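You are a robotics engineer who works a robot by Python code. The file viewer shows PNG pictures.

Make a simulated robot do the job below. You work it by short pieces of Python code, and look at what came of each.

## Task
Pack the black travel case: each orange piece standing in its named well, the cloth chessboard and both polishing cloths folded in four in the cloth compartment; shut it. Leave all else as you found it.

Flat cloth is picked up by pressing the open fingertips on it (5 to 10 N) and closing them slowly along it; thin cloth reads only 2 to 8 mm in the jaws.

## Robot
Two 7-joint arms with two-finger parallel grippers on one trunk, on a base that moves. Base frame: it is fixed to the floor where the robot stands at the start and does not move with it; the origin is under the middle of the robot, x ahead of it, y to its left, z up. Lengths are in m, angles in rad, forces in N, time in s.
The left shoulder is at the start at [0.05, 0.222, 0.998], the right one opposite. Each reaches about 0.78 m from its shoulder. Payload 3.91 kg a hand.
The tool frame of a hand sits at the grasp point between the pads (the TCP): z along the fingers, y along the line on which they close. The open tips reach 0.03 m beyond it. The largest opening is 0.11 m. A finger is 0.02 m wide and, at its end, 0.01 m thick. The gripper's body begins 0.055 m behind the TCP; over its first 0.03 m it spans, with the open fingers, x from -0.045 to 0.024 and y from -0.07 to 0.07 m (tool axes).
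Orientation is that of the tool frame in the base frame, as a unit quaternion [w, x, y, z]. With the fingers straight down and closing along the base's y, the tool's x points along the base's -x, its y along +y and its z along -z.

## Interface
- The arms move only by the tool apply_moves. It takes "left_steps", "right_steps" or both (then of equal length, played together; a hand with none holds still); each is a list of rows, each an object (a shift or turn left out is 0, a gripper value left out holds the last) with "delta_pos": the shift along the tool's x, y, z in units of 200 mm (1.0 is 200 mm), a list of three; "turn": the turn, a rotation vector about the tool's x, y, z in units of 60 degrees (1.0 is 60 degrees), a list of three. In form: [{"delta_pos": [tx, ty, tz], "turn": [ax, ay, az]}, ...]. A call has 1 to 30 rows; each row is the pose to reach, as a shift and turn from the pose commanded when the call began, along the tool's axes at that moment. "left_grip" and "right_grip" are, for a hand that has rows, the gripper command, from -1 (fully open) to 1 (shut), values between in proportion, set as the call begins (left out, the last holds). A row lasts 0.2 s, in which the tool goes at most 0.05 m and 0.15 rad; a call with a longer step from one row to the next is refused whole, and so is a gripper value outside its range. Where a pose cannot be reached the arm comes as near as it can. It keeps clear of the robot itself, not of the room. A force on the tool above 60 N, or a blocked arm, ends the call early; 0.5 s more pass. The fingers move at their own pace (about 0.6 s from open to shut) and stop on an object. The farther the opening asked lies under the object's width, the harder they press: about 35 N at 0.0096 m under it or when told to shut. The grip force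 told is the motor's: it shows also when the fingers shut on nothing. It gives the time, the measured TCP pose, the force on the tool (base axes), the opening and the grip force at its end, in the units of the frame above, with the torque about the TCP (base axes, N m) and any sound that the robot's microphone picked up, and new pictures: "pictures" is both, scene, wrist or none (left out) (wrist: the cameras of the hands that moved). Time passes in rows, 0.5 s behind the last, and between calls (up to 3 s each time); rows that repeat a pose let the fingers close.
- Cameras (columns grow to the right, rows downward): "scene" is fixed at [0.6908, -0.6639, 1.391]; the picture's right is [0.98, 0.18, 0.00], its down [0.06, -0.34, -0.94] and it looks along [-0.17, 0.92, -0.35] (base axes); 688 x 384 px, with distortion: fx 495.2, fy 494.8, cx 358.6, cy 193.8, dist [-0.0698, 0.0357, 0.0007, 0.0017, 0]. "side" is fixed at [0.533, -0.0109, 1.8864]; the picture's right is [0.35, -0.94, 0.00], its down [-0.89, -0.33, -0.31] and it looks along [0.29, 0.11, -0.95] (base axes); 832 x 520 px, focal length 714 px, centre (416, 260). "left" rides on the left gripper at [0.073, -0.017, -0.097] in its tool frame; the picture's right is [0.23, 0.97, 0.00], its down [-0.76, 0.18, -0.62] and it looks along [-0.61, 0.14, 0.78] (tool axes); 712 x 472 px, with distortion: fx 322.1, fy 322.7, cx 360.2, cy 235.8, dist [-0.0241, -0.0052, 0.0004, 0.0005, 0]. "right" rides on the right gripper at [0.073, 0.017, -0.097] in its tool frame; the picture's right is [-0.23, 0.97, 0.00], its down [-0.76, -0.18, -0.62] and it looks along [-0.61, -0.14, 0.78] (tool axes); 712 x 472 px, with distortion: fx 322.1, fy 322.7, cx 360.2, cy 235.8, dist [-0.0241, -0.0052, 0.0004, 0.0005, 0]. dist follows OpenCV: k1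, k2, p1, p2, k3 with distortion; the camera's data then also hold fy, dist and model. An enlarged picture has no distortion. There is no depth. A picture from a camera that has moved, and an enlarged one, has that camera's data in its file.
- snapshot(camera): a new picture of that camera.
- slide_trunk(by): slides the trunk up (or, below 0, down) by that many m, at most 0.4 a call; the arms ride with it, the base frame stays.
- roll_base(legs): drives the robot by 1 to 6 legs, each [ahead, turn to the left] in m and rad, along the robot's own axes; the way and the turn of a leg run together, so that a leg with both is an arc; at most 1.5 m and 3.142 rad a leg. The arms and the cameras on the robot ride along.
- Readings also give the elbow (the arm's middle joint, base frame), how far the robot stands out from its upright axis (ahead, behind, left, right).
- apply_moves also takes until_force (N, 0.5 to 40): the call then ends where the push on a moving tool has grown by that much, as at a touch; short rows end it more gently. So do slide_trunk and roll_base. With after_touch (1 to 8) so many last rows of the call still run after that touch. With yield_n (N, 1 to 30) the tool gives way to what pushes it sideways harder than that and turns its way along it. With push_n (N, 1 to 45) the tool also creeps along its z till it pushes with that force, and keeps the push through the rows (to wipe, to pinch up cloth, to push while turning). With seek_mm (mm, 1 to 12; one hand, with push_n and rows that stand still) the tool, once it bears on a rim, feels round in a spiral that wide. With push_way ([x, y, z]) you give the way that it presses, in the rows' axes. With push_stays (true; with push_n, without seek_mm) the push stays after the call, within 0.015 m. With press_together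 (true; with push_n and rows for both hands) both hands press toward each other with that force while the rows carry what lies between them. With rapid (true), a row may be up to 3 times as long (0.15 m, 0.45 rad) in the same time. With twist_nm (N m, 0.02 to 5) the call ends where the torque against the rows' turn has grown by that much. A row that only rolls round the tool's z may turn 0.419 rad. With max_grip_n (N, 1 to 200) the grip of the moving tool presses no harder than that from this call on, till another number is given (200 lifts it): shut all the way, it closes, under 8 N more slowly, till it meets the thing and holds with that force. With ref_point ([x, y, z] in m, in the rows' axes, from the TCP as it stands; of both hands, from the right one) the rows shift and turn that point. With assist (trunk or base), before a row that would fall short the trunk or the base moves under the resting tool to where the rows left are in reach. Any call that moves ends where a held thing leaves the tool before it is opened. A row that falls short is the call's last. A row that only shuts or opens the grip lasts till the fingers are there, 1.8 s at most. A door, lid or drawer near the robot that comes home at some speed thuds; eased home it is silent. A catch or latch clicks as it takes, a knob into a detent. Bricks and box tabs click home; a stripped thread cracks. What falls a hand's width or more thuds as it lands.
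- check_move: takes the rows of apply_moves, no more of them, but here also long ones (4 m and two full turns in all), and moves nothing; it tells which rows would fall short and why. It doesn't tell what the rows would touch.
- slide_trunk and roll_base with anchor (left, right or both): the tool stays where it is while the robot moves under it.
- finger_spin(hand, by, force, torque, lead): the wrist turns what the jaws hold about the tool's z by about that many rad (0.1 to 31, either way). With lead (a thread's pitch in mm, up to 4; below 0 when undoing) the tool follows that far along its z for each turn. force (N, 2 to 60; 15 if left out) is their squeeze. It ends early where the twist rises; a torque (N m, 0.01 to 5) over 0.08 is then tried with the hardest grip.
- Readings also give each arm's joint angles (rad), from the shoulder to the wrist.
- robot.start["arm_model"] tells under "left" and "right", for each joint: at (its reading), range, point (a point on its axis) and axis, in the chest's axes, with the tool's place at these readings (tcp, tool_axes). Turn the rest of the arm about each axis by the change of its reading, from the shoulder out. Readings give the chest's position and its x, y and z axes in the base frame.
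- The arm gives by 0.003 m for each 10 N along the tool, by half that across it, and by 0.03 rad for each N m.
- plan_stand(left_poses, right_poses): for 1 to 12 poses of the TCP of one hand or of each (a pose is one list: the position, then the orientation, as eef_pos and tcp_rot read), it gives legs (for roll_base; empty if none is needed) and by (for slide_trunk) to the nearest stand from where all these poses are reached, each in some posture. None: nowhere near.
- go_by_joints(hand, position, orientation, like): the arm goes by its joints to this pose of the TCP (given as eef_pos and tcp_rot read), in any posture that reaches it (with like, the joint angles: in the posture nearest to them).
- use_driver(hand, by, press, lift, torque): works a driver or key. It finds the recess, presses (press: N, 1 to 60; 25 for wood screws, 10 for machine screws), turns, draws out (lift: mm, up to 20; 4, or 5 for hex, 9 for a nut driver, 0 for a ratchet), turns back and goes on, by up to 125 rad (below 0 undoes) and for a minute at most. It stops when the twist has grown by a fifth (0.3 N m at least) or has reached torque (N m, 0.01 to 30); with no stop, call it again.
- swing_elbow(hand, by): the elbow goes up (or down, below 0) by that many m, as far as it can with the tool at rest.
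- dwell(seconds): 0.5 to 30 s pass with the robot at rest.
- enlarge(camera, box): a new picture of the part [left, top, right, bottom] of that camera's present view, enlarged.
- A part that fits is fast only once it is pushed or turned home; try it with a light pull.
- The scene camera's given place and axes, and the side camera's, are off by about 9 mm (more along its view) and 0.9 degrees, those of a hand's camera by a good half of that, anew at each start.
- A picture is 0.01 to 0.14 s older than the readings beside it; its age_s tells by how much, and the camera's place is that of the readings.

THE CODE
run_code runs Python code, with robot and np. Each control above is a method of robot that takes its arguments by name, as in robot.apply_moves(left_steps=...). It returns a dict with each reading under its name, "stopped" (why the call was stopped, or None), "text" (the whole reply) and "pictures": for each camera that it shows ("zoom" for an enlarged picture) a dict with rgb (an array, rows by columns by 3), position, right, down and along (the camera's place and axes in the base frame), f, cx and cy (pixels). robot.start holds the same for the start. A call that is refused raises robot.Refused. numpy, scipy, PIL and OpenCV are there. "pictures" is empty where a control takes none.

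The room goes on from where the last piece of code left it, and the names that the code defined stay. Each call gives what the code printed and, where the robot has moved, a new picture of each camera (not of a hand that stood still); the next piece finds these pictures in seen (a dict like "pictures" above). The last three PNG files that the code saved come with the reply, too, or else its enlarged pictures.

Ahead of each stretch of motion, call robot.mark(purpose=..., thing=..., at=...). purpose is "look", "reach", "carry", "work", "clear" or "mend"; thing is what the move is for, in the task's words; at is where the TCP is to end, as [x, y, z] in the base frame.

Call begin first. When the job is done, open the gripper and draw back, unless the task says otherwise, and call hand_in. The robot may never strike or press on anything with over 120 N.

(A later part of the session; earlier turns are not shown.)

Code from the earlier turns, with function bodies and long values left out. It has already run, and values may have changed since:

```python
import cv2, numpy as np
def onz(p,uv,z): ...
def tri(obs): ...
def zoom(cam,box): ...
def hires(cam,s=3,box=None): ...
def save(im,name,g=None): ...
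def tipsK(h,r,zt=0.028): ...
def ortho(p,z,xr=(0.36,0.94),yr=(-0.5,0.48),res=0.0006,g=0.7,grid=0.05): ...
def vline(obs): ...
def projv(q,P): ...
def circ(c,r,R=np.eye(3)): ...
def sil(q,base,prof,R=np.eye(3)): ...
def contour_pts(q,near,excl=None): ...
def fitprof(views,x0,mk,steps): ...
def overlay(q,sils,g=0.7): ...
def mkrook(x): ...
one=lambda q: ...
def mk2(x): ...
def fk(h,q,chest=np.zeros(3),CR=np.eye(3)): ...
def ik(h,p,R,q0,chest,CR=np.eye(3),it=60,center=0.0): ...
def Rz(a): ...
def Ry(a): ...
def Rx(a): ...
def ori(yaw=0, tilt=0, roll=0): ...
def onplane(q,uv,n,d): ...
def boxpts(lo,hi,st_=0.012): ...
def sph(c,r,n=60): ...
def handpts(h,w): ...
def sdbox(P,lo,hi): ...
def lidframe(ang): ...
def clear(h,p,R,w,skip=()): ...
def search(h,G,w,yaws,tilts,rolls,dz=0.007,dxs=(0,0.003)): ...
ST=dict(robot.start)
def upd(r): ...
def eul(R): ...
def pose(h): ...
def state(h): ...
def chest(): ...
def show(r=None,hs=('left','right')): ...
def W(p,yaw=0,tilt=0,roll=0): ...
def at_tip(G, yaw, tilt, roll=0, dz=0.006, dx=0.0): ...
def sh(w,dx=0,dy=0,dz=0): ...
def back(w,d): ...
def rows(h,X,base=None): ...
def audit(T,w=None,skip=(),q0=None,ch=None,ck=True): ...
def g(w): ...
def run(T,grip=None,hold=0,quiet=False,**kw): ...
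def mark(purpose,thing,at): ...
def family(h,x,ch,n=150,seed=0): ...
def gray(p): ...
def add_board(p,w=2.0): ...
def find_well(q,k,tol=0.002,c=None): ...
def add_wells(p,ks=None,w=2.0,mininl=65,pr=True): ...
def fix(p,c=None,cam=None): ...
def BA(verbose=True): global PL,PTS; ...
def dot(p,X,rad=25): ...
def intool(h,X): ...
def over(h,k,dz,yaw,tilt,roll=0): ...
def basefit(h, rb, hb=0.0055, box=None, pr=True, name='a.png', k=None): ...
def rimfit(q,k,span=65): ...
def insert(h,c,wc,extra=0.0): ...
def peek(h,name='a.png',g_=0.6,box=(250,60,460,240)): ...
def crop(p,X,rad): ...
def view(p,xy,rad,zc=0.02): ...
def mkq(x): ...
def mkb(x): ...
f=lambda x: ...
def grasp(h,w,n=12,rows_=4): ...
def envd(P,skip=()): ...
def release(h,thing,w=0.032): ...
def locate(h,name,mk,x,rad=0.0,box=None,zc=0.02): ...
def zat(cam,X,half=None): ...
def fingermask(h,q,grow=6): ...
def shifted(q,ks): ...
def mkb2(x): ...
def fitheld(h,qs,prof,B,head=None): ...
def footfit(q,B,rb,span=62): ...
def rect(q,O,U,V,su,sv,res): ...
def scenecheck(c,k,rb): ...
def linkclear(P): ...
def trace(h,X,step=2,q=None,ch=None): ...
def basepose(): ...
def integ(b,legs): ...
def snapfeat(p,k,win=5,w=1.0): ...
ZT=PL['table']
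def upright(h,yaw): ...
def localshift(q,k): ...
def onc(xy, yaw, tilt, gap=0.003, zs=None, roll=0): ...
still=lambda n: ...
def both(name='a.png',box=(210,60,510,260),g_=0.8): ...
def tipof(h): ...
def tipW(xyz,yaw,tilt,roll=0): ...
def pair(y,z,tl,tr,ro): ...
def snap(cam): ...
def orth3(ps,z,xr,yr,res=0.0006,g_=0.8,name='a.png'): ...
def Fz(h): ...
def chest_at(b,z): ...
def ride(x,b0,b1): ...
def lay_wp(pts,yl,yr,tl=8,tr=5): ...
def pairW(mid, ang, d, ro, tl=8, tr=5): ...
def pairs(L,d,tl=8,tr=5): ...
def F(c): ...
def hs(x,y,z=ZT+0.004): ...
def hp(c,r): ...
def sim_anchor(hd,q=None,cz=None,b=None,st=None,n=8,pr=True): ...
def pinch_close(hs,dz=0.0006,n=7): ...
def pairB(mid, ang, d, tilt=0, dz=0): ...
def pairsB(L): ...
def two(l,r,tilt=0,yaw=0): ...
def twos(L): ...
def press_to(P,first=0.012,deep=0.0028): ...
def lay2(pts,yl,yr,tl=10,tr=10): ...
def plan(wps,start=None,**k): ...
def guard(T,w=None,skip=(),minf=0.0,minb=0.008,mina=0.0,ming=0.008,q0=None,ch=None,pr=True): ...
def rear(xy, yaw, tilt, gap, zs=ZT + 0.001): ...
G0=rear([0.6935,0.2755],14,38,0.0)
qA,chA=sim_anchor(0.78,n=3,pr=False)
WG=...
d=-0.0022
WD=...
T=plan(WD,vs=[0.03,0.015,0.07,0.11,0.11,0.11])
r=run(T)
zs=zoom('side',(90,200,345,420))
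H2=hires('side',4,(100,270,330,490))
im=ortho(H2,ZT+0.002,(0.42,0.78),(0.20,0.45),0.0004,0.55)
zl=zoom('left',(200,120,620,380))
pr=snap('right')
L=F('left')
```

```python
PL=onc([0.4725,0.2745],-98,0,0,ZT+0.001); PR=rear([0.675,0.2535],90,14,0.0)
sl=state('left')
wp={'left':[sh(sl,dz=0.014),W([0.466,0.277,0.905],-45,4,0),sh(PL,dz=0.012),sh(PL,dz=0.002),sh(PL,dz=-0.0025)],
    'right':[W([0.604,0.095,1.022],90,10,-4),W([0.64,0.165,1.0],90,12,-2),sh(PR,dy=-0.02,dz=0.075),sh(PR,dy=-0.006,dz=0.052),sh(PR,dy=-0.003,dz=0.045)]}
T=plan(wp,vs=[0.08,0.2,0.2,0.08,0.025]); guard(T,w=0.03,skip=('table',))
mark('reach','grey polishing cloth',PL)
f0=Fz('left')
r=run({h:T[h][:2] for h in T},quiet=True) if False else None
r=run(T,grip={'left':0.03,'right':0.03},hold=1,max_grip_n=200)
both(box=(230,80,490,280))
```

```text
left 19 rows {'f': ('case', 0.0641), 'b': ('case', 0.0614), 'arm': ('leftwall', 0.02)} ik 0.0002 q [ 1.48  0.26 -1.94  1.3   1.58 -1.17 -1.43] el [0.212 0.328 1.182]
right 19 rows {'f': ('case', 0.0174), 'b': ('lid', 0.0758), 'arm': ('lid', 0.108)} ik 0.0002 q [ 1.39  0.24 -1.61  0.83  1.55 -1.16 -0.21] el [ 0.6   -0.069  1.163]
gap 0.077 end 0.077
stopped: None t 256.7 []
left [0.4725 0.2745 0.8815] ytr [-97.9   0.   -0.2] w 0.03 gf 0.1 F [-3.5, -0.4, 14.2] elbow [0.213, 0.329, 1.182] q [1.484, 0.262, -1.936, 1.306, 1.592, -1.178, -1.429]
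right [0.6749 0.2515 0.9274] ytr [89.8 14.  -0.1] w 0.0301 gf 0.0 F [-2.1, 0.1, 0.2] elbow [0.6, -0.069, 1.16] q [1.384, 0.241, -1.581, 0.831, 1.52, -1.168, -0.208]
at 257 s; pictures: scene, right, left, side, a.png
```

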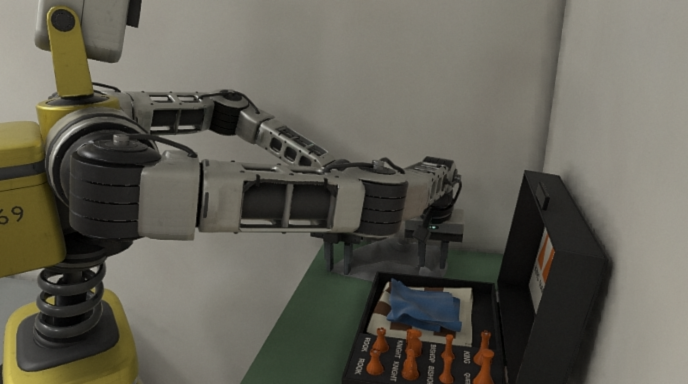

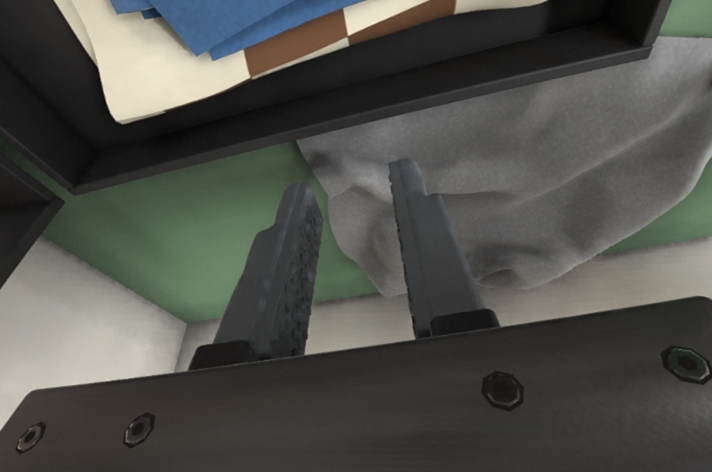

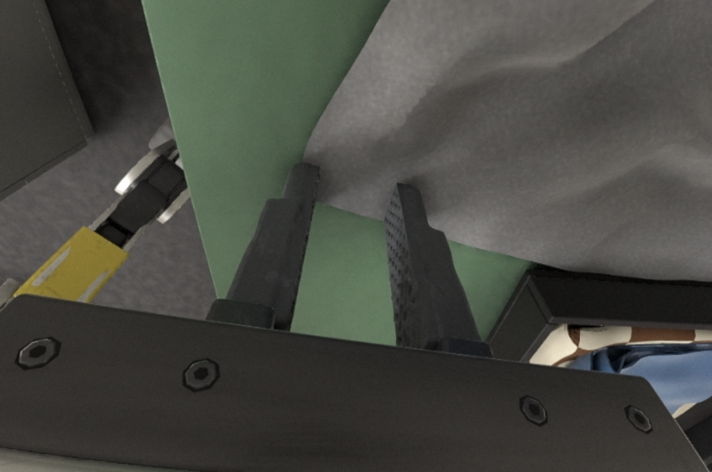

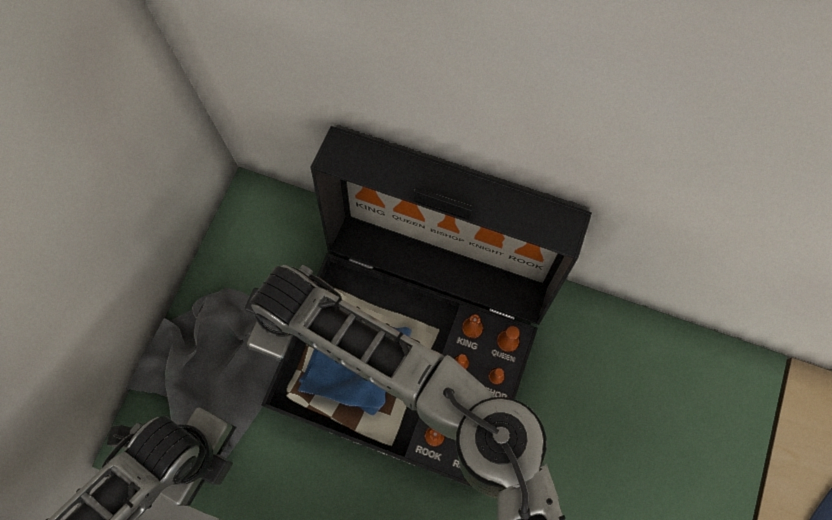

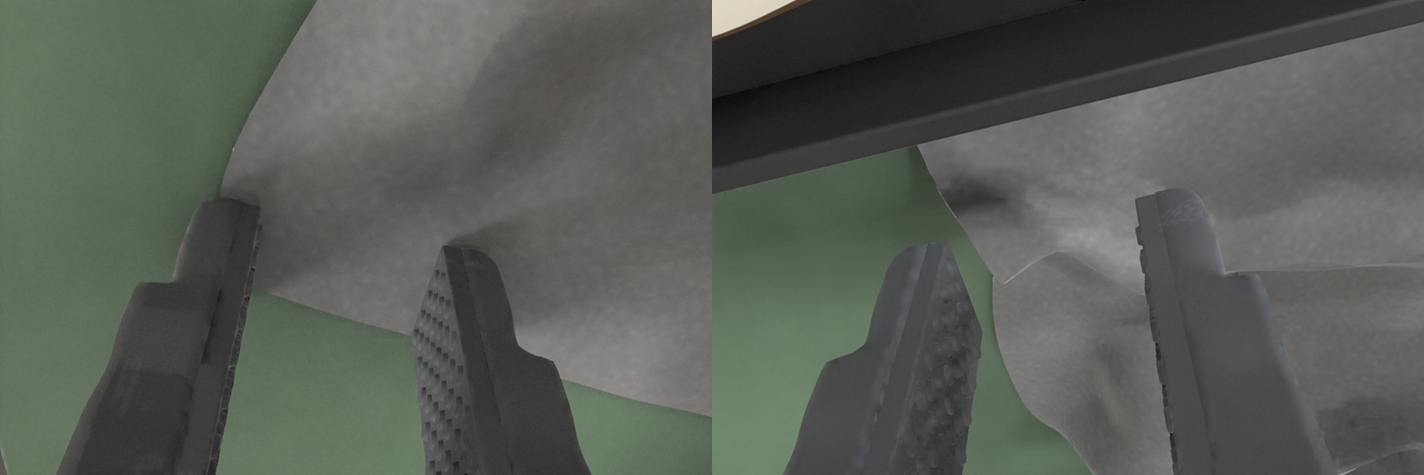

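```python
mark('work','grey polishing cloth',PL)
r=pinch_close(('left',),-0.0011,6)
pr=snap('right'); pr['cam']='right'; Rr=fix(pr)
zr=zoom('right',(230,80,490,280)); zr['cam']='right'; save(zr['rgb'],'a.png',0.6)
save(ortho(pr,ZT+0.001,(0.60,0.74),(0.22,0.34),0.00025,0.6,grid=0.02),'b.png')
```

```text
stopped: None t 258.5 []
left [0.473  0.2747 0.8815] ytr [-98.   -0.    0.2] w 0.0025 gf 21.7 F [0.2, -0.8, 10.0] elbow [0.212, 0.33, 1.182] q [1.484, 0.265, -1.934, 1.309, 1.588, -1.173, -1.431]
at 259 s; pictures: scene, left, side, a.png, b.png
```

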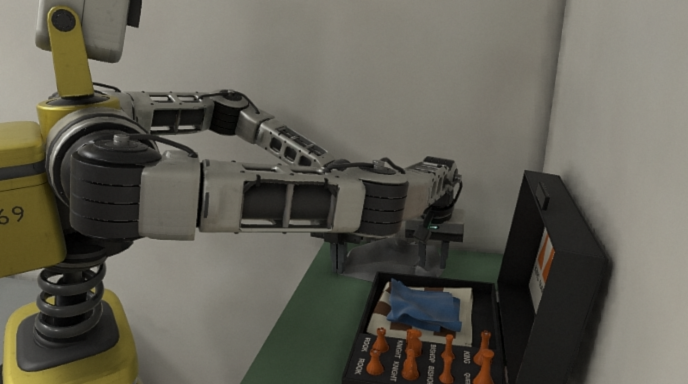

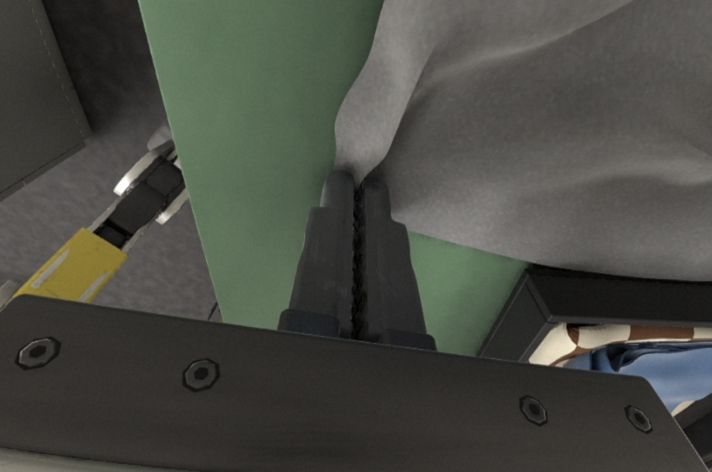

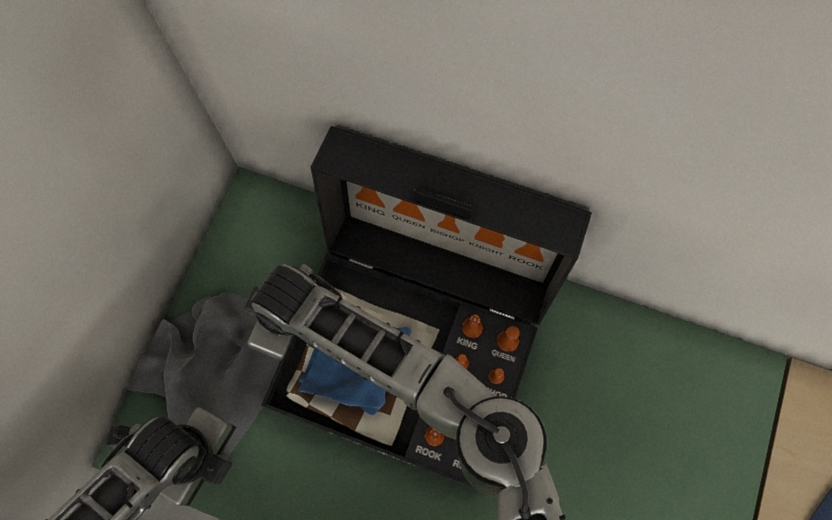

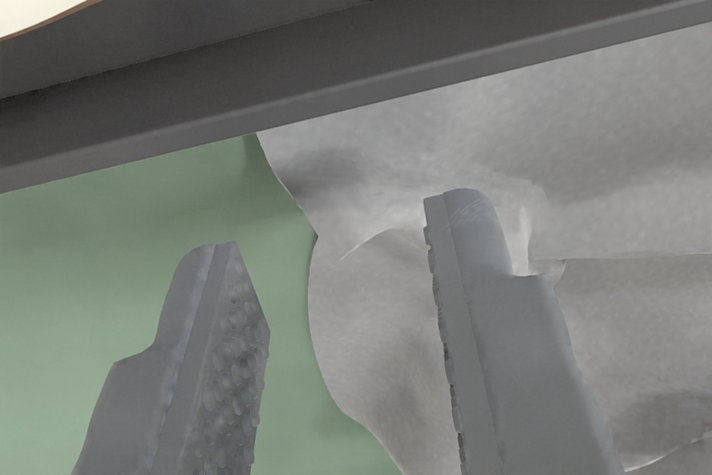

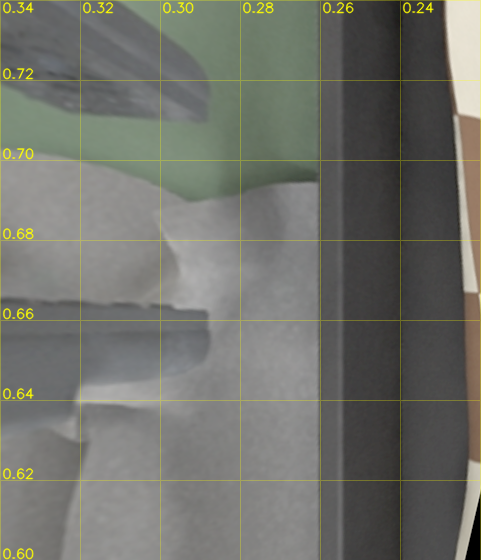

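```python
PR=rear([0.6745,0.2535],91,14,0.0); f0=Fz('right')
T=plan({'right':[sh(PR,dy=0.001,dz=0.025),sh(PR,dz=0.004),sh(PR,dz=0.001),sh(PR,dz=-0.0026)]},vs=[0.08,0.06,0.025,0.015]); guard(T,w=0.03,skip=('table',),minf=0.003)
mark('reach','grey polishing cloth',PR)
r=run(T,hold=1); print(f0,Fz('right'),ST['right_torque'])
peek('right',box=(230,80,490,280))
```

```text
right 6 rows {'f': ('case', 0.0034), 'b': ('case', 0.0463), 'arm': ('lid', 0.102)} ik 0.0002 q [ 1.3   0.17 -1.58  0.68  1.52 -1.1  -0.31] el [ 0.583 -0.056  1.135]
gap 0.076 end 0.076
stopped: None t 260.0 []
right [0.6743 0.2543 0.8829] ytr [91.2 14.1  0.1] w 0.0301 gf 0.1 F [-2.9, -0.2, 6.1] elbow [0.583, -0.055, 1.139] q [1.309, 0.168, -1.6, 0.679, 1.543, -1.091, -0.318]
0.6 6.1 [-0.11, -0.48, 0.04]
at 260 s; pictures: scene, right, side, a.png
```

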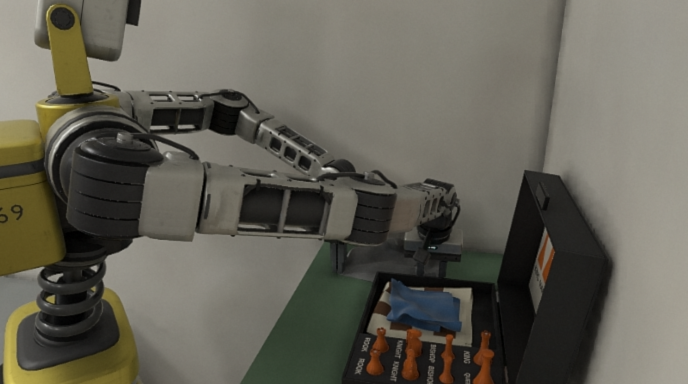

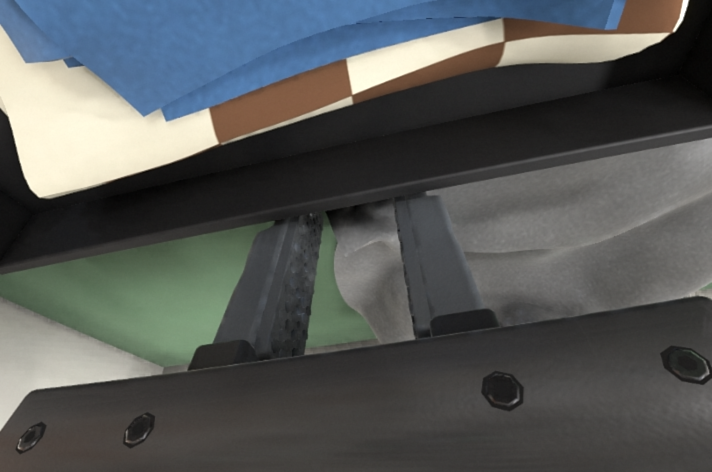

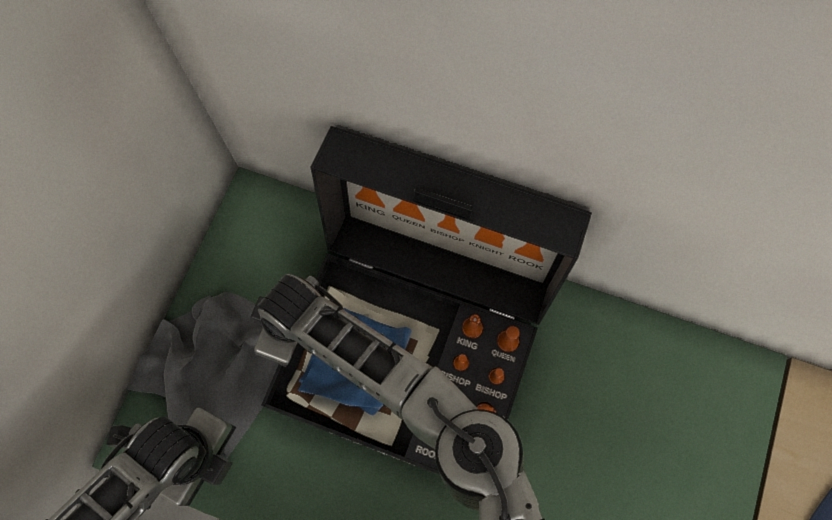

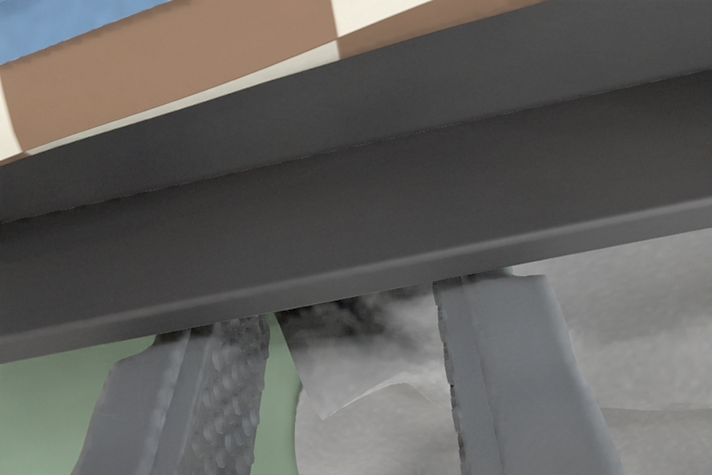

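```python
sl=state('left'); XL=np.array([sh(sl,dx=0.02*f,dz=0.003+0.009*f) for f in(0.2,0.55,0.85,1,1,1,1)])
mark('work','grey polishing cloth',PR)
r=upd(robot.apply_moves(left_steps=rows('left',XL),right_steps=[{'delta_pos':[0,0,0.0004/0.2]}]*7,right_grip=1,max_grip_n=25)); show(r,('left','right'))
peek('right',box=(230,80,490,280))
```

```text
stopped: None t 261.7 []
left [0.4918 0.2744 0.8903] ytr [-98.    0.1  -0.2] w 0.0025 gf 21.2 F [-1.5, -0.7, 1.5] elbow [0.227, 0.319, 1.182] q [1.477, 0.204, -1.909, 1.208, 1.613, -1.208, -1.475]
right [0.674  0.2551 0.8829] ytr [91.4 14.  -0. ] w 0.0078 gf 21.7 F [-1.3, -2.1, 8.1] elbow [0.583, -0.054, 1.139] q [1.309, 0.166, -1.599, 0.675, 1.541, -1.093, -0.319]
at 262 s; pictures: scene, right, left, side, a.png
```

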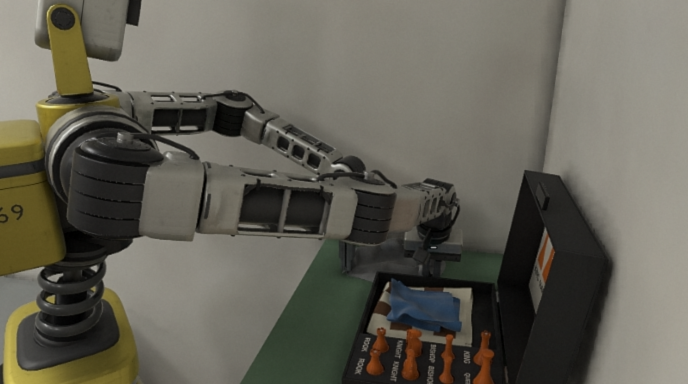

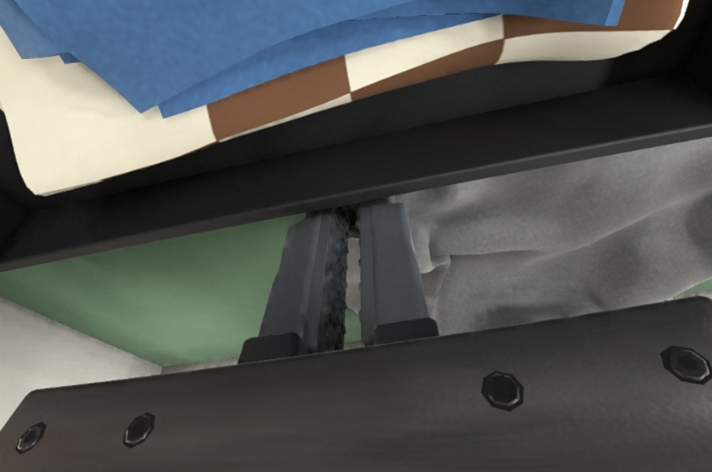

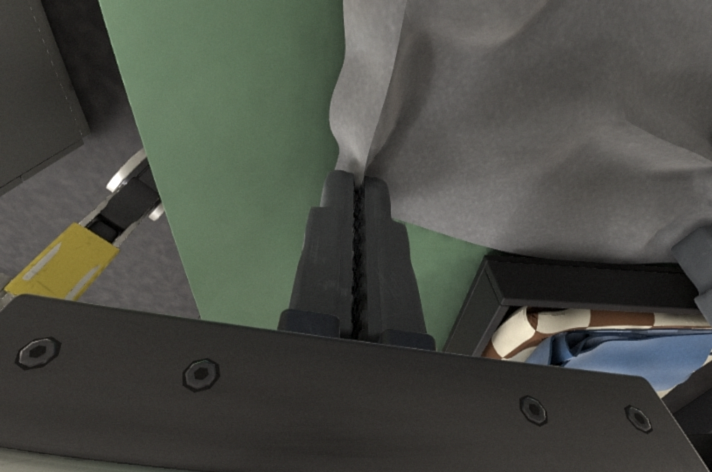

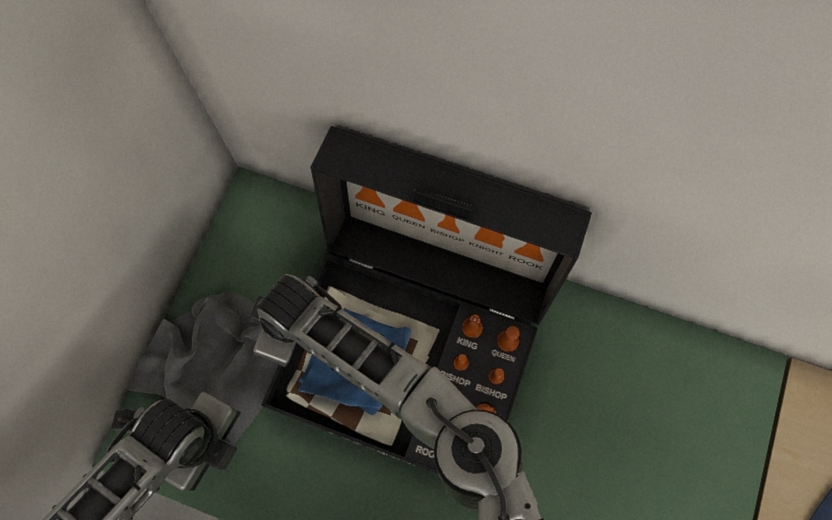

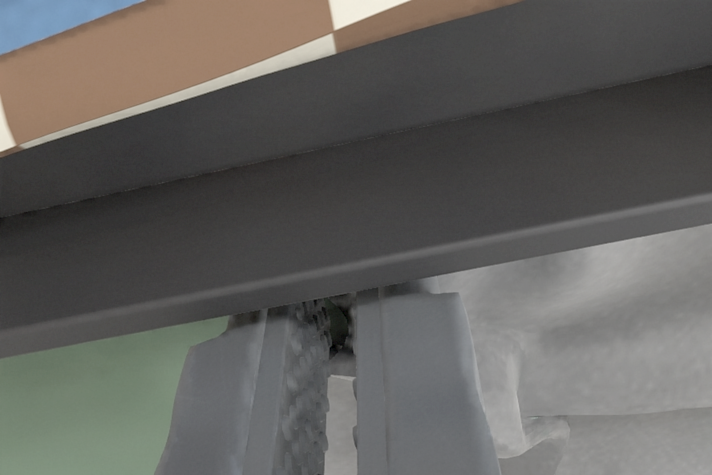

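```python
print(tipof('left'),tipof('right'))
def pairC(mid,ang,d,tl=0,tr=0,dz=0):
    u=np.array([np.cos(np.radians(ang)),np.sin(np.radians(ang)),0])
    return tipW(np.array(mid)-u*d/2+[0,0,dz/2],ang-90,-tl,0),tipW(np.array(mid)+u*d/2-[0,0,dz/2],ang+90,tr,0)
def pairsC(L):
    P=[pairC(*l) for l in L]; return {'left':[p[0] for p in P],'right':[p[1] for p in P]}
WP=pairsC([([0.583,0.274,0.895],-3,0.181,1,13,0.004),([0.575,0.285,0.97],-3,0.18,2,11),([0.56,0.275,1.07],-6,0.18,3,7),([0.548,0.225,1.16],-13,0.18,3,4),([0.545,0.17,1.215],-20,0.18,3,3)])
T=plan(WP,vs=[0.08,0.14,0.18,0.18,0.18]); guard(T,w=0.008,skip=('table',),minf=0.002)
mark('carry','grey polishing cloth',T['right'][-1])
r=run(T)
z=zoom('scene',(250,70,490,280)); z['cam']='scene'; save(z['rgb'],'a.png',0.7)
```

```text
[0.4917 0.2744 0.8663] [0.6739 0.2609 0.8596]
left 15 rows {'f': ('case', 0.0594), 'b': ('leftwall', 0.0538), 'arm': ('leftwall', 0.036)} ik 0.0002 q [ 2.09  0.22 -1.57  1.4   2.   -1.77 -1.49] el [0.196 0.295 1.363]
right 15 rows {'f': ('case', 0.0115), 'b': ('case', 0.0607), 'arm': ('lid', 0.106)} ik 0.0001 q [ 1.95  0.47 -1.46  1.25  1.79 -1.89  0.39] el [ 0.62  -0.139  1.32 ]
gap 0.053 end 0.054
stopped: None t 265.2 []
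left [0.46   0.1993 1.2382] ytr [-110.    -3.4   -0.1] w 0.0025 gf 20.9 F [-0.6, 0.1, 0.6] elbow [0.196, 0.295, 1.364] q [2.096, 0.223, -1.573, 1.401, 2.004, -1.77, -1.484]
right [0.6296 0.1371 1.2353] ytr [69.8  2.9 -0.1] w 0.0022 gf 18.4 F [-1.5, -1.3, 0.5] elbow [0.619, -0.144, 1.328] q [1.988, 0.476, -1.532, 1.26, 1.843, -1.85, 0.391]
at 265 s; pictures: scene, right, left, side, a.png
```

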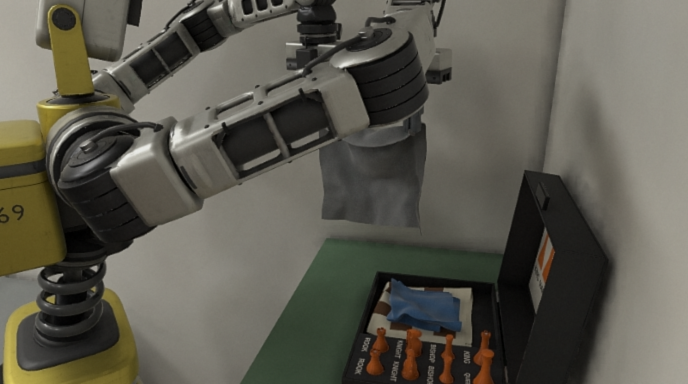

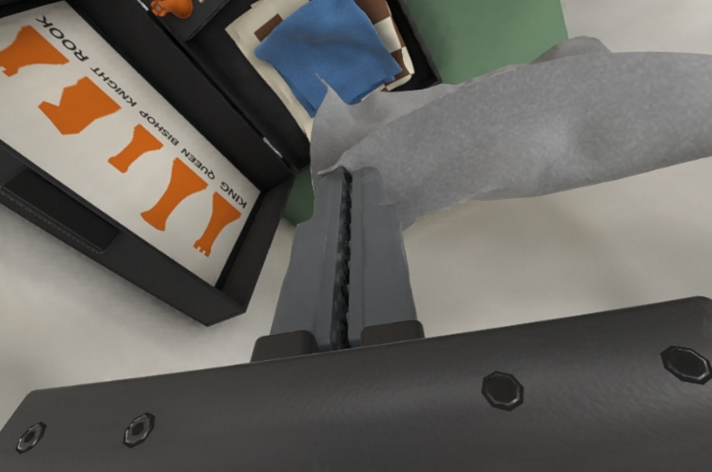

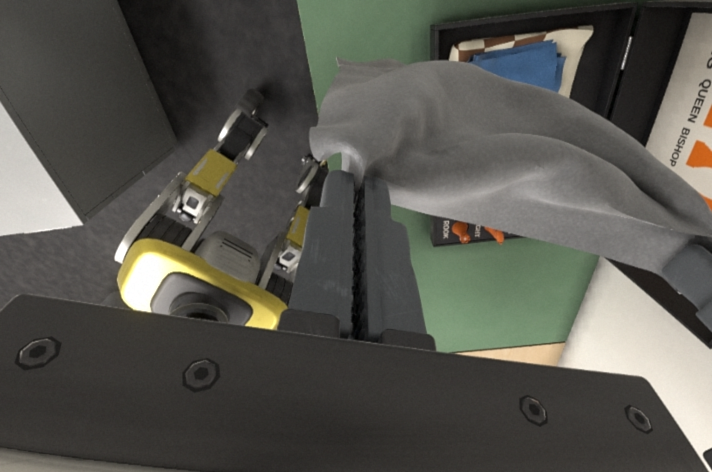

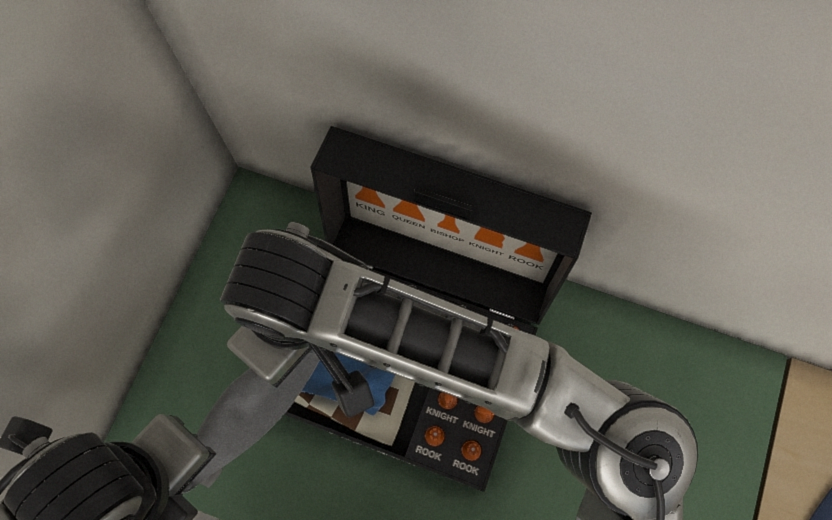

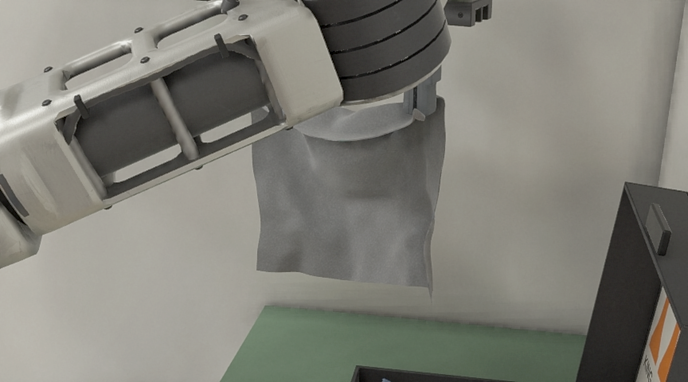

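```python
zf=fix(z); L,Rr=F('left'),F('right'); tl,tr=tipof('left'),tipof('right'); print(tl,tr)
c1=tri([(zf,(257,270)),(L,(337,58))]); c4=tri([(zf,(432,296)),(Rr,(315,73))]); print(c1,c4,np.linalg.norm(c1[0]-c4[0]))
u=(tr-tl); u[2]=0; u/=np.linalg.norm(u); n=np.cross([0,0,1.],u)
for c in(c1[0],c4[0]): print('rel left tip: along %.3f front %.3f dz %.3f'%((c-tl)@u,(c-tl)@n,c[2]-tl[2]))
for uv in [(340,140),(365,110),(440,97),(414,120)]: print(uv,onplane(zf,uv,n,n@tr).round(3))
z4=zoom('scene',(365,100,445,160)); save(z4['rgb'],'a.png',0.6)
```

```text
[0.4604 0.2007 1.2142] [0.63   0.1382 1.2113]
(array([0.449 , 0.231 , 0.9953]), [0.0003, 0.0003]) (array([0.6541, 0.1199, 1.0348]), [0.0025, 0.0025]) 0.23659977346882013
rel left tip: along -0.021 front 0.024 dz -0.219
rel left tip: along 0.210 front -0.009 dz -0.179
(340, 140) [0.553 0.167 1.169]
(365, 110) [0.577 0.158 1.202]
(440, 97) [0.648 0.132 1.223]
(414, 120) [0.625 0.14  1.199]
at 266 s; pictures: a.png
```

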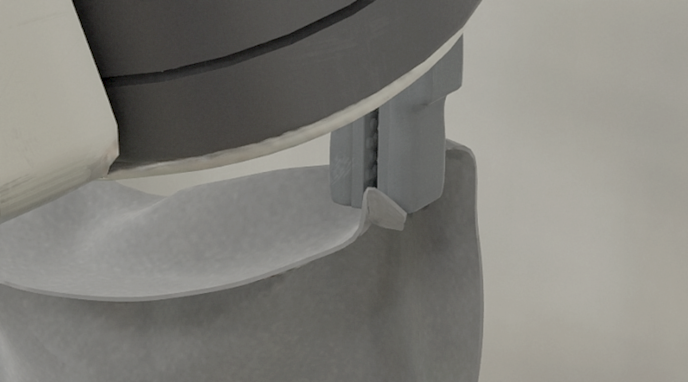

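```python
b0=basepose(); b1=np.r_[b0[:2],-0.18]; st={h:ride(state(h),b0,b1) for h in('left','right')}; print(st)
for a_ in np.linspace(b0[2],b1[2],6):
    bb=np.r_[b0[:2],a_]; c,CR=chest_at(bb,chest()[0][2])
    m=[(linkclear(fk(h,np.array(ST[h+'_joint angles']),c,CR)[2])[1],clear(h,ride(state(h),b0,bb)[:3],ori(*ride(state(h),b0,bb)[3:]),0.003)['b'][1]) for h in('left','right')]
    assert np.min(m)>0.03,(a_,m)
WL=twos([([0.65,-0.175,1.16],[0.665,-0.35,1.135],8,4),([0.70,-0.177,1.095],[0.702,-0.352,1.055],12,0),([0.693,-0.177,1.062],[0.695,-0.352,1.022],12,0),
         ([0.60,-0.177,0.968],[0.605,-0.353,0.935],9,0),([0.525,-0.177,0.902],[0.55,-0.353,0.888],3,0),([0.478,-0.177,0.875],[0.515,-0.352,0.875],0,0)])
vsL=[0.18,0.14,0.09,0.1,0.1,0.08]
guard(plan(WL,vs=vsL,start=st),w=0.003,ch=chest_at(b1,chest()[0][2]))
mark('carry','grey polishing cloth',st['right'])
r=upd(robot.roll_base(legs=[[0,b1[2]-b0[2]]])); print(r['stopped'],basepose())
T=plan(WL,vs=vsL); guard(T,w=0.003)
mark('work','grey polishing cloth',T['right'][-1])
r=run(T)
```

```text
{'left': array([   0.5887,   -0.1716,    1.2382, -164.8151,   -3.4364,   -0.1134]), 'right': array([ 0.6357, -0.346 ,  1.2353, 15.0203,  2.8915, -0.0609])}
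left 24 rows {'f': ('table', 0.0194), 'b': ('case', 0.0966), 'arm': ('rook1', 0.186)} ik 0.0001 q [ 1.52  0.18 -1.95  1.88  1.39 -1.21 -1.22] el [0.552 0.082 1.193]
right 24 rows {'f': ('table', 0.0194), 'b': ('shorts', 0.0923), 'arm': ('table', 0.193)} ik 0.0002 q [ 1.46  0.79 -1.88  1.95  1.35 -1.24  1.02] el [ 0.357 -0.573  1.186]
gap 0.049 end 0.049
None [ 0.1666 -0.1101 -0.1885]
left 24 rows {'f': ('table', 0.0194), 'b': ('case', 0.0966), 'arm': ('rook1', 0.185)} ik 0.0001 q [ 1.52  0.19 -1.95  1.89  1.39 -1.22 -1.21] el [0.554 0.082 1.192]
right 24 rows {'f': ('table', 0.0194), 'b': ('shorts', 0.0923), 'arm': ('table', 0.193)} ik 0.0002 q [ 1.46  0.78 -1.88  1.94  1.35 -1.24  1.02] el [ 0.356 -0.572  1.186]
gap 0.049 end 0.049
stopped: None t 275.3 []
left [ 0.4784 -0.1778  0.8988] ytr [-179.8   -0.1    0.2] w 0.0025 gf 21.5 F [0.6, 0.6, 1.3] elbow [0.554, 0.0819, 1.192] q [1.515, 0.194, -1.953, 1.89, 1.381, -1.215, -1.206]
right [ 0.515  -0.3519  0.899 ] ytr [-0.1  0.  -0.1] w 0.0021 gf 20.7 F [-1.6, 0.9, 0.5] elbow [0.356, -0.572, 1.185] q [1.457, 0.782, -1.873, 1.939, 1.349, -1.248, 1.019]
at 275 s; pictures: scene, right, left, side
```

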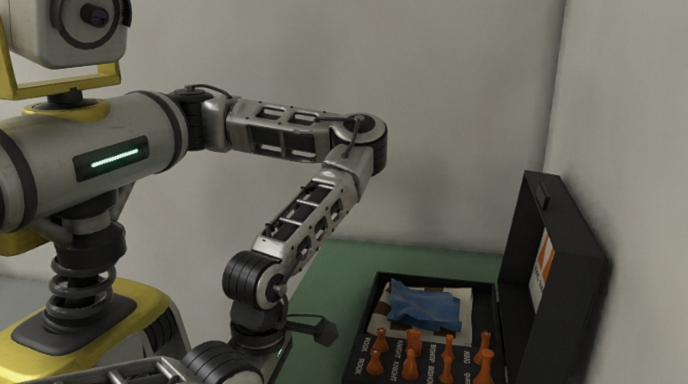

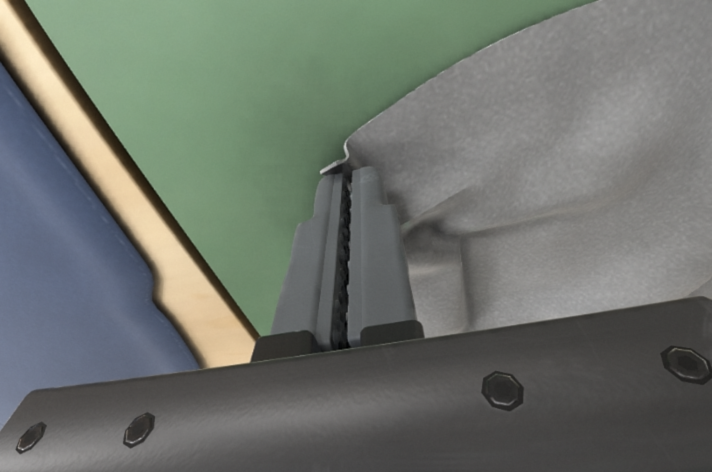

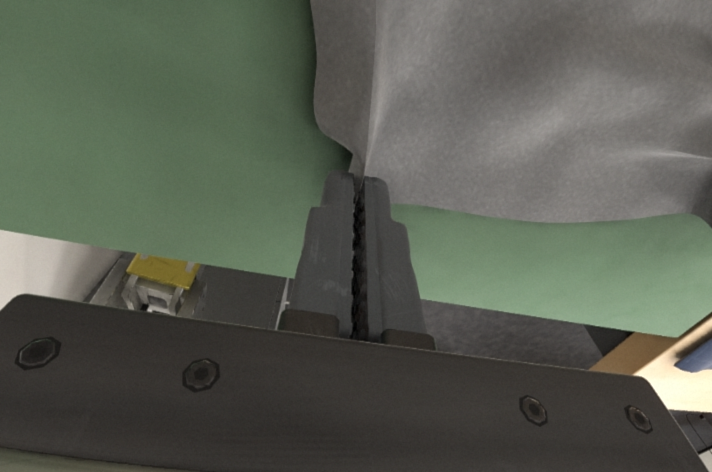

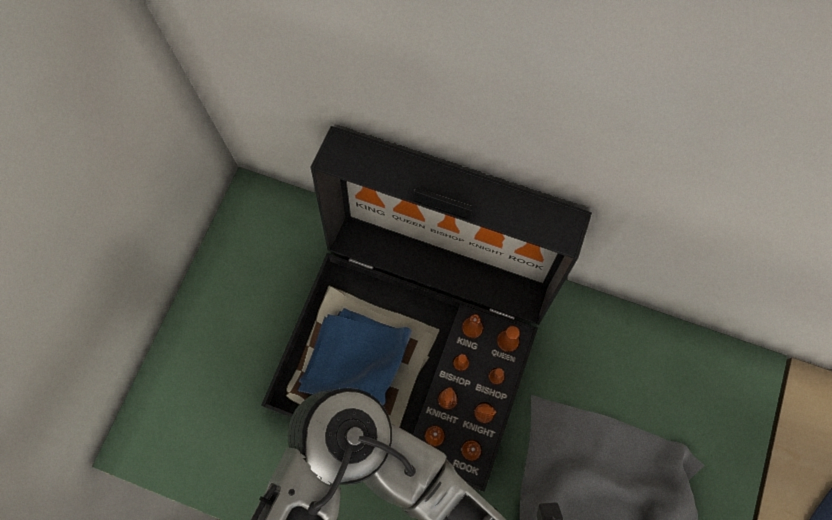

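```python
sl,sr=state('left'),state('right')
wp={'left':[sh(sl,dx=-0.006,dz=0.016),W([0.505,-0.165,0.955],-148,0,0),W([0.585,-0.162,0.955],-92,4,0)],
    'right':[sh(sr,dx=-0.008,dz=0.018),W([0.535,-0.365,0.955],32,0,0),W([0.59,-0.372,0.955],88,4,0)]}
T=plan(wp,v=0.2,vs=[0.08,0.2,0.2]); guard(T,w=0.036)
mark('reach','grey polishing cloth',T['right'][-1])
r=run({h:np.array([state(h)]) for h in('left','right')},grip={'left':0.036,'right':0.036},max_grip_n=200,quiet=True)
r=run(T)
ps=[dict(snap(c),cam=c) for c in('left','right','side')]
orth3(ps,ZT+0.001,(0.43,0.78),(-0.44,-0.09),0.0007,0.6)
```

```text
left 15 rows {'f': ('table', 0.028), 'b': ('case', 0.1066), 'arm': ('rook1', 0.193)} ik 0.0002 q [ 1.57  0.36 -1.81  1.7   1.55 -1.27 -0.08] el [0.554 0.13  1.212]
right 15 rows {'f': ('table', 0.0296), 'b': ('shorts', 0.1014), 'arm': ('table', 0.204)} ik 0.0002 q [ 1.56  0.73 -1.79  1.66  1.59 -1.3  -0.8 ] el [ 0.371 -0.562  1.21 ]
gap 0.048 end 0.128
stopped: None t 279.4 []
left [ 0.5851 -0.1631  0.9548] ytr [-92.3   3.7   0.1] w 0.0355 gf 0.0 F [-2.6, 2.6, 2.4] elbow [0.554, 0.128, 1.211] q [1.569, 0.354, -1.805, 1.691, 1.543, -1.274, -0.08]
right [ 0.5897 -0.3719  0.9552] ytr [88.1  3.9  0.2] w 0.0362 gf 0.0 F [-2.0, 0.0, -0.8] elbow [0.371, -0.562, 1.207] q [1.546, 0.726, -1.772, 1.66, 1.583, -1.311, -0.798]
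at 279 s; pictures: scene, right, left, side, a.png
```

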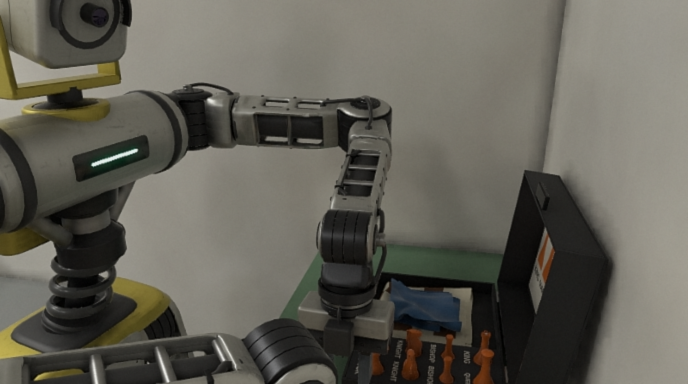

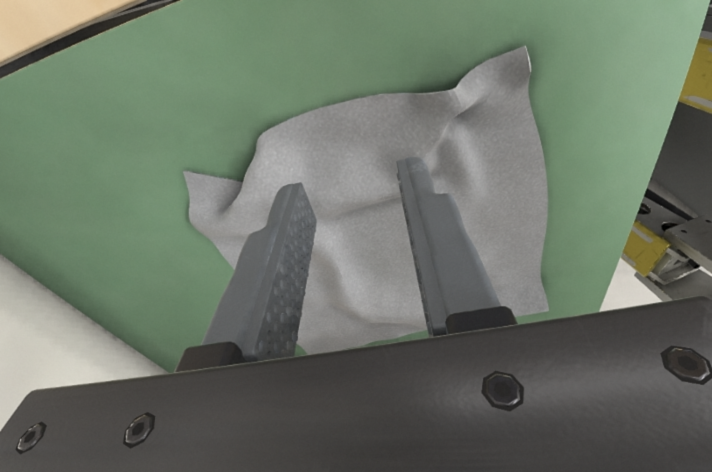

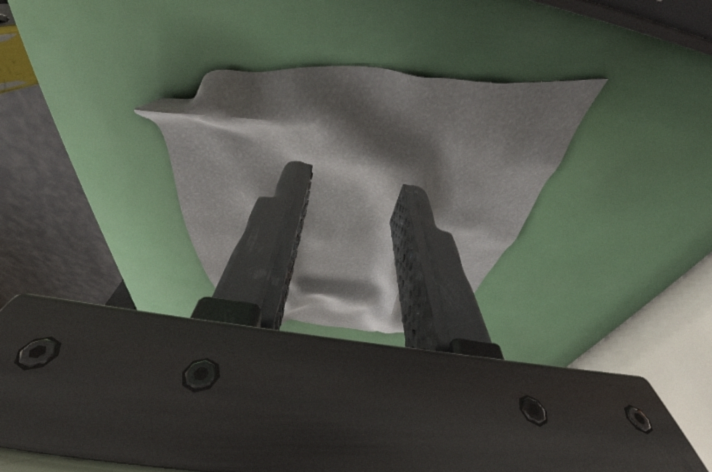

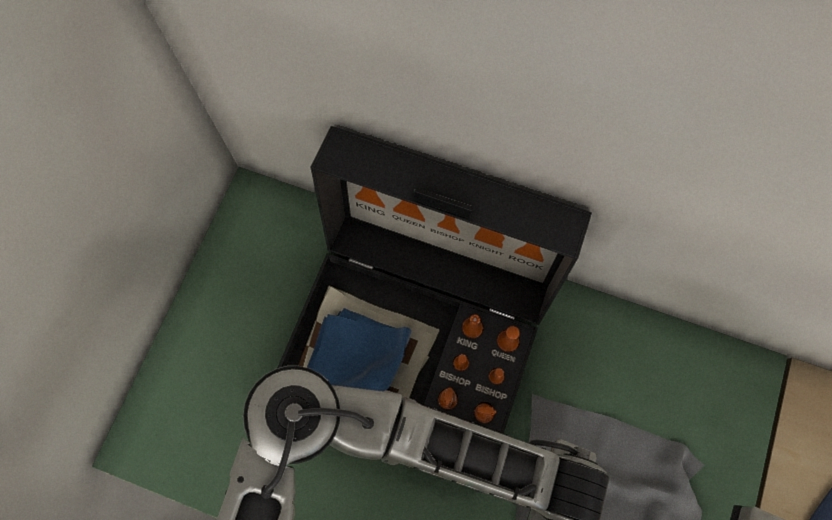

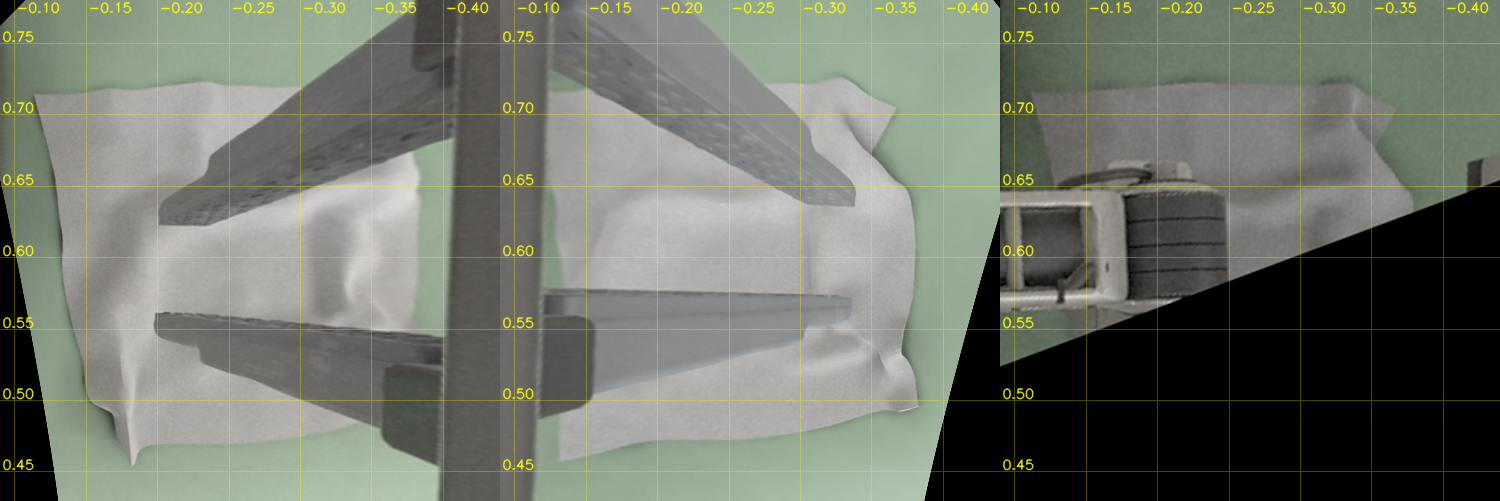

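```python
zr=zoom('right',(160,20,560,285)); zr['cam']='right'; save(zr['rgb'],'a.png',0.9)
zs=zoom('side',(600,410,740,520)); zs['cam']='side'; save(zs['rgb'],'b.png',0.6)
zl=zoom('left',(110,30,630,375)); zl['cam']='left'; save(zl['rgb'],'c.png',0.7)
```

```text
at 279 s; pictures: a.png, b.png, c.png
```

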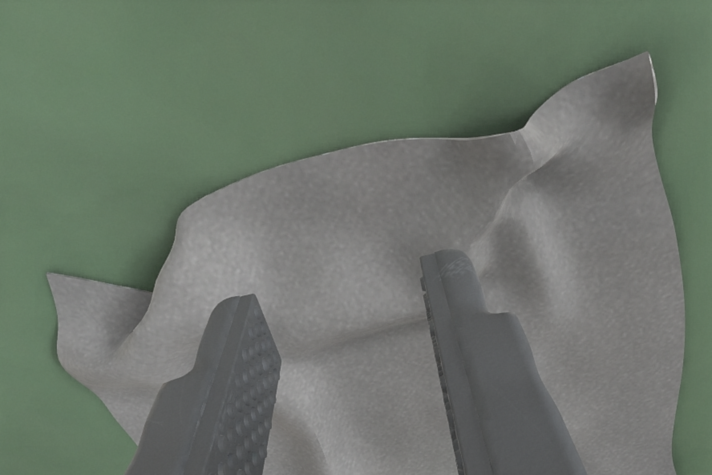

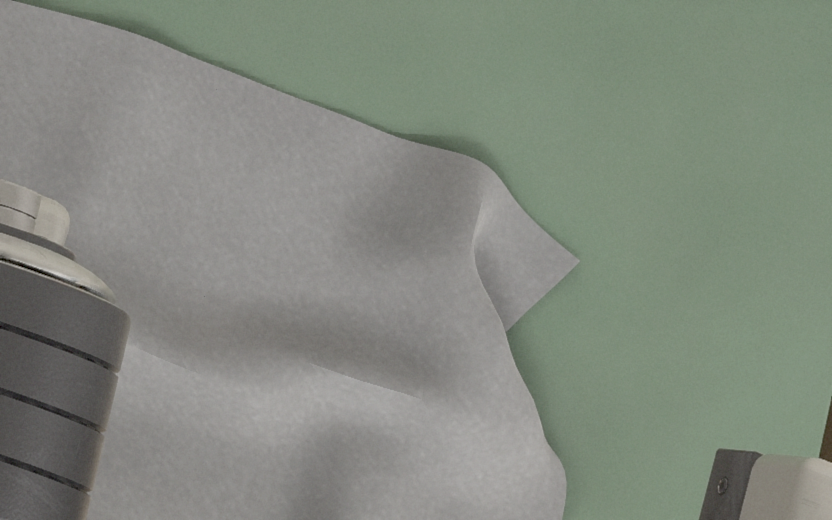

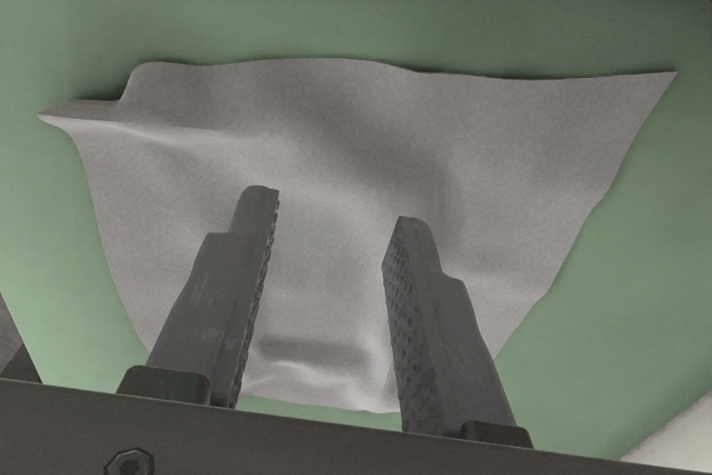

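```python
zc=ZT+0.001
PL=onc([0.594,-0.1445],-83,1,0,zc); PR=onc([0.625,-0.3675],93,1,0,zc)
f0=(Fz('left'),Fz('right'))
T=plan({'left':[sh(PL,dz=0.024),sh(PL,dz=0.004),sh(PL,dz=0.001),sh(PL,dz=-0.0022)],'right':[sh(PR,dz=0.024),sh(PR,dz=0.004),sh(PR,dz=0.001),sh(PR,dz=-0.0027)]},vs=[0.14,0.07,0.025,0.015])
guard(T,w=0.032,skip=('table',))
mark('reach','grey polishing cloth',PR)
r=run(T,hold=1,grip={'left':0.032,'right':0.031},max_grip_n=200); print(f0,Fz('left'),Fz('right'))
both(box=(220,90,480,280))
```

```text
left 7 rows {'f': ('case', 0.0395), 'b': ('kn2', 0.0484), 'arm': ('rook1', 0.127)} ik 0.0002 q [ 1.45  0.34 -1.9   1.59  1.44 -1.19  0.04] el [0.551 0.125 1.175]
right 7 rows {'f': ('shorts', 0.0814), 'b': ('shorts', 0.0884), 'arm': ('shorts', 0.169)} ik 0.0001 q [ 1.41  0.55 -1.82  1.39  1.51 -1.21 -0.95] el [ 0.402 -0.524  1.17 ]
gap 0.129 end 0.137
stopped: None t 281.1 []
left [ 0.5941 -0.1437  0.8817] ytr [-83.2   1.1  -0.1] w 0.0315 gf 0.0 F [-1.9, 0.6, 7.1] elbow [0.552, 0.125, 1.178] q [1.463, 0.339, -1.909, 1.595, 1.454, -1.182, 0.031]
right [ 0.6255 -0.3676  0.882 ] ytr [93.   1.4 -0.6] w 0.031 gf 0.0 F [0.2, 0.1, 6.0] elbow [0.402, -0.525, 1.174] q [1.433, 0.557, -1.845, 1.396, 1.525, -1.189, -0.951]
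(2.4, -0.8) 7.1 6.0
at 281 s; pictures: scene, right, left, side, a.png
```

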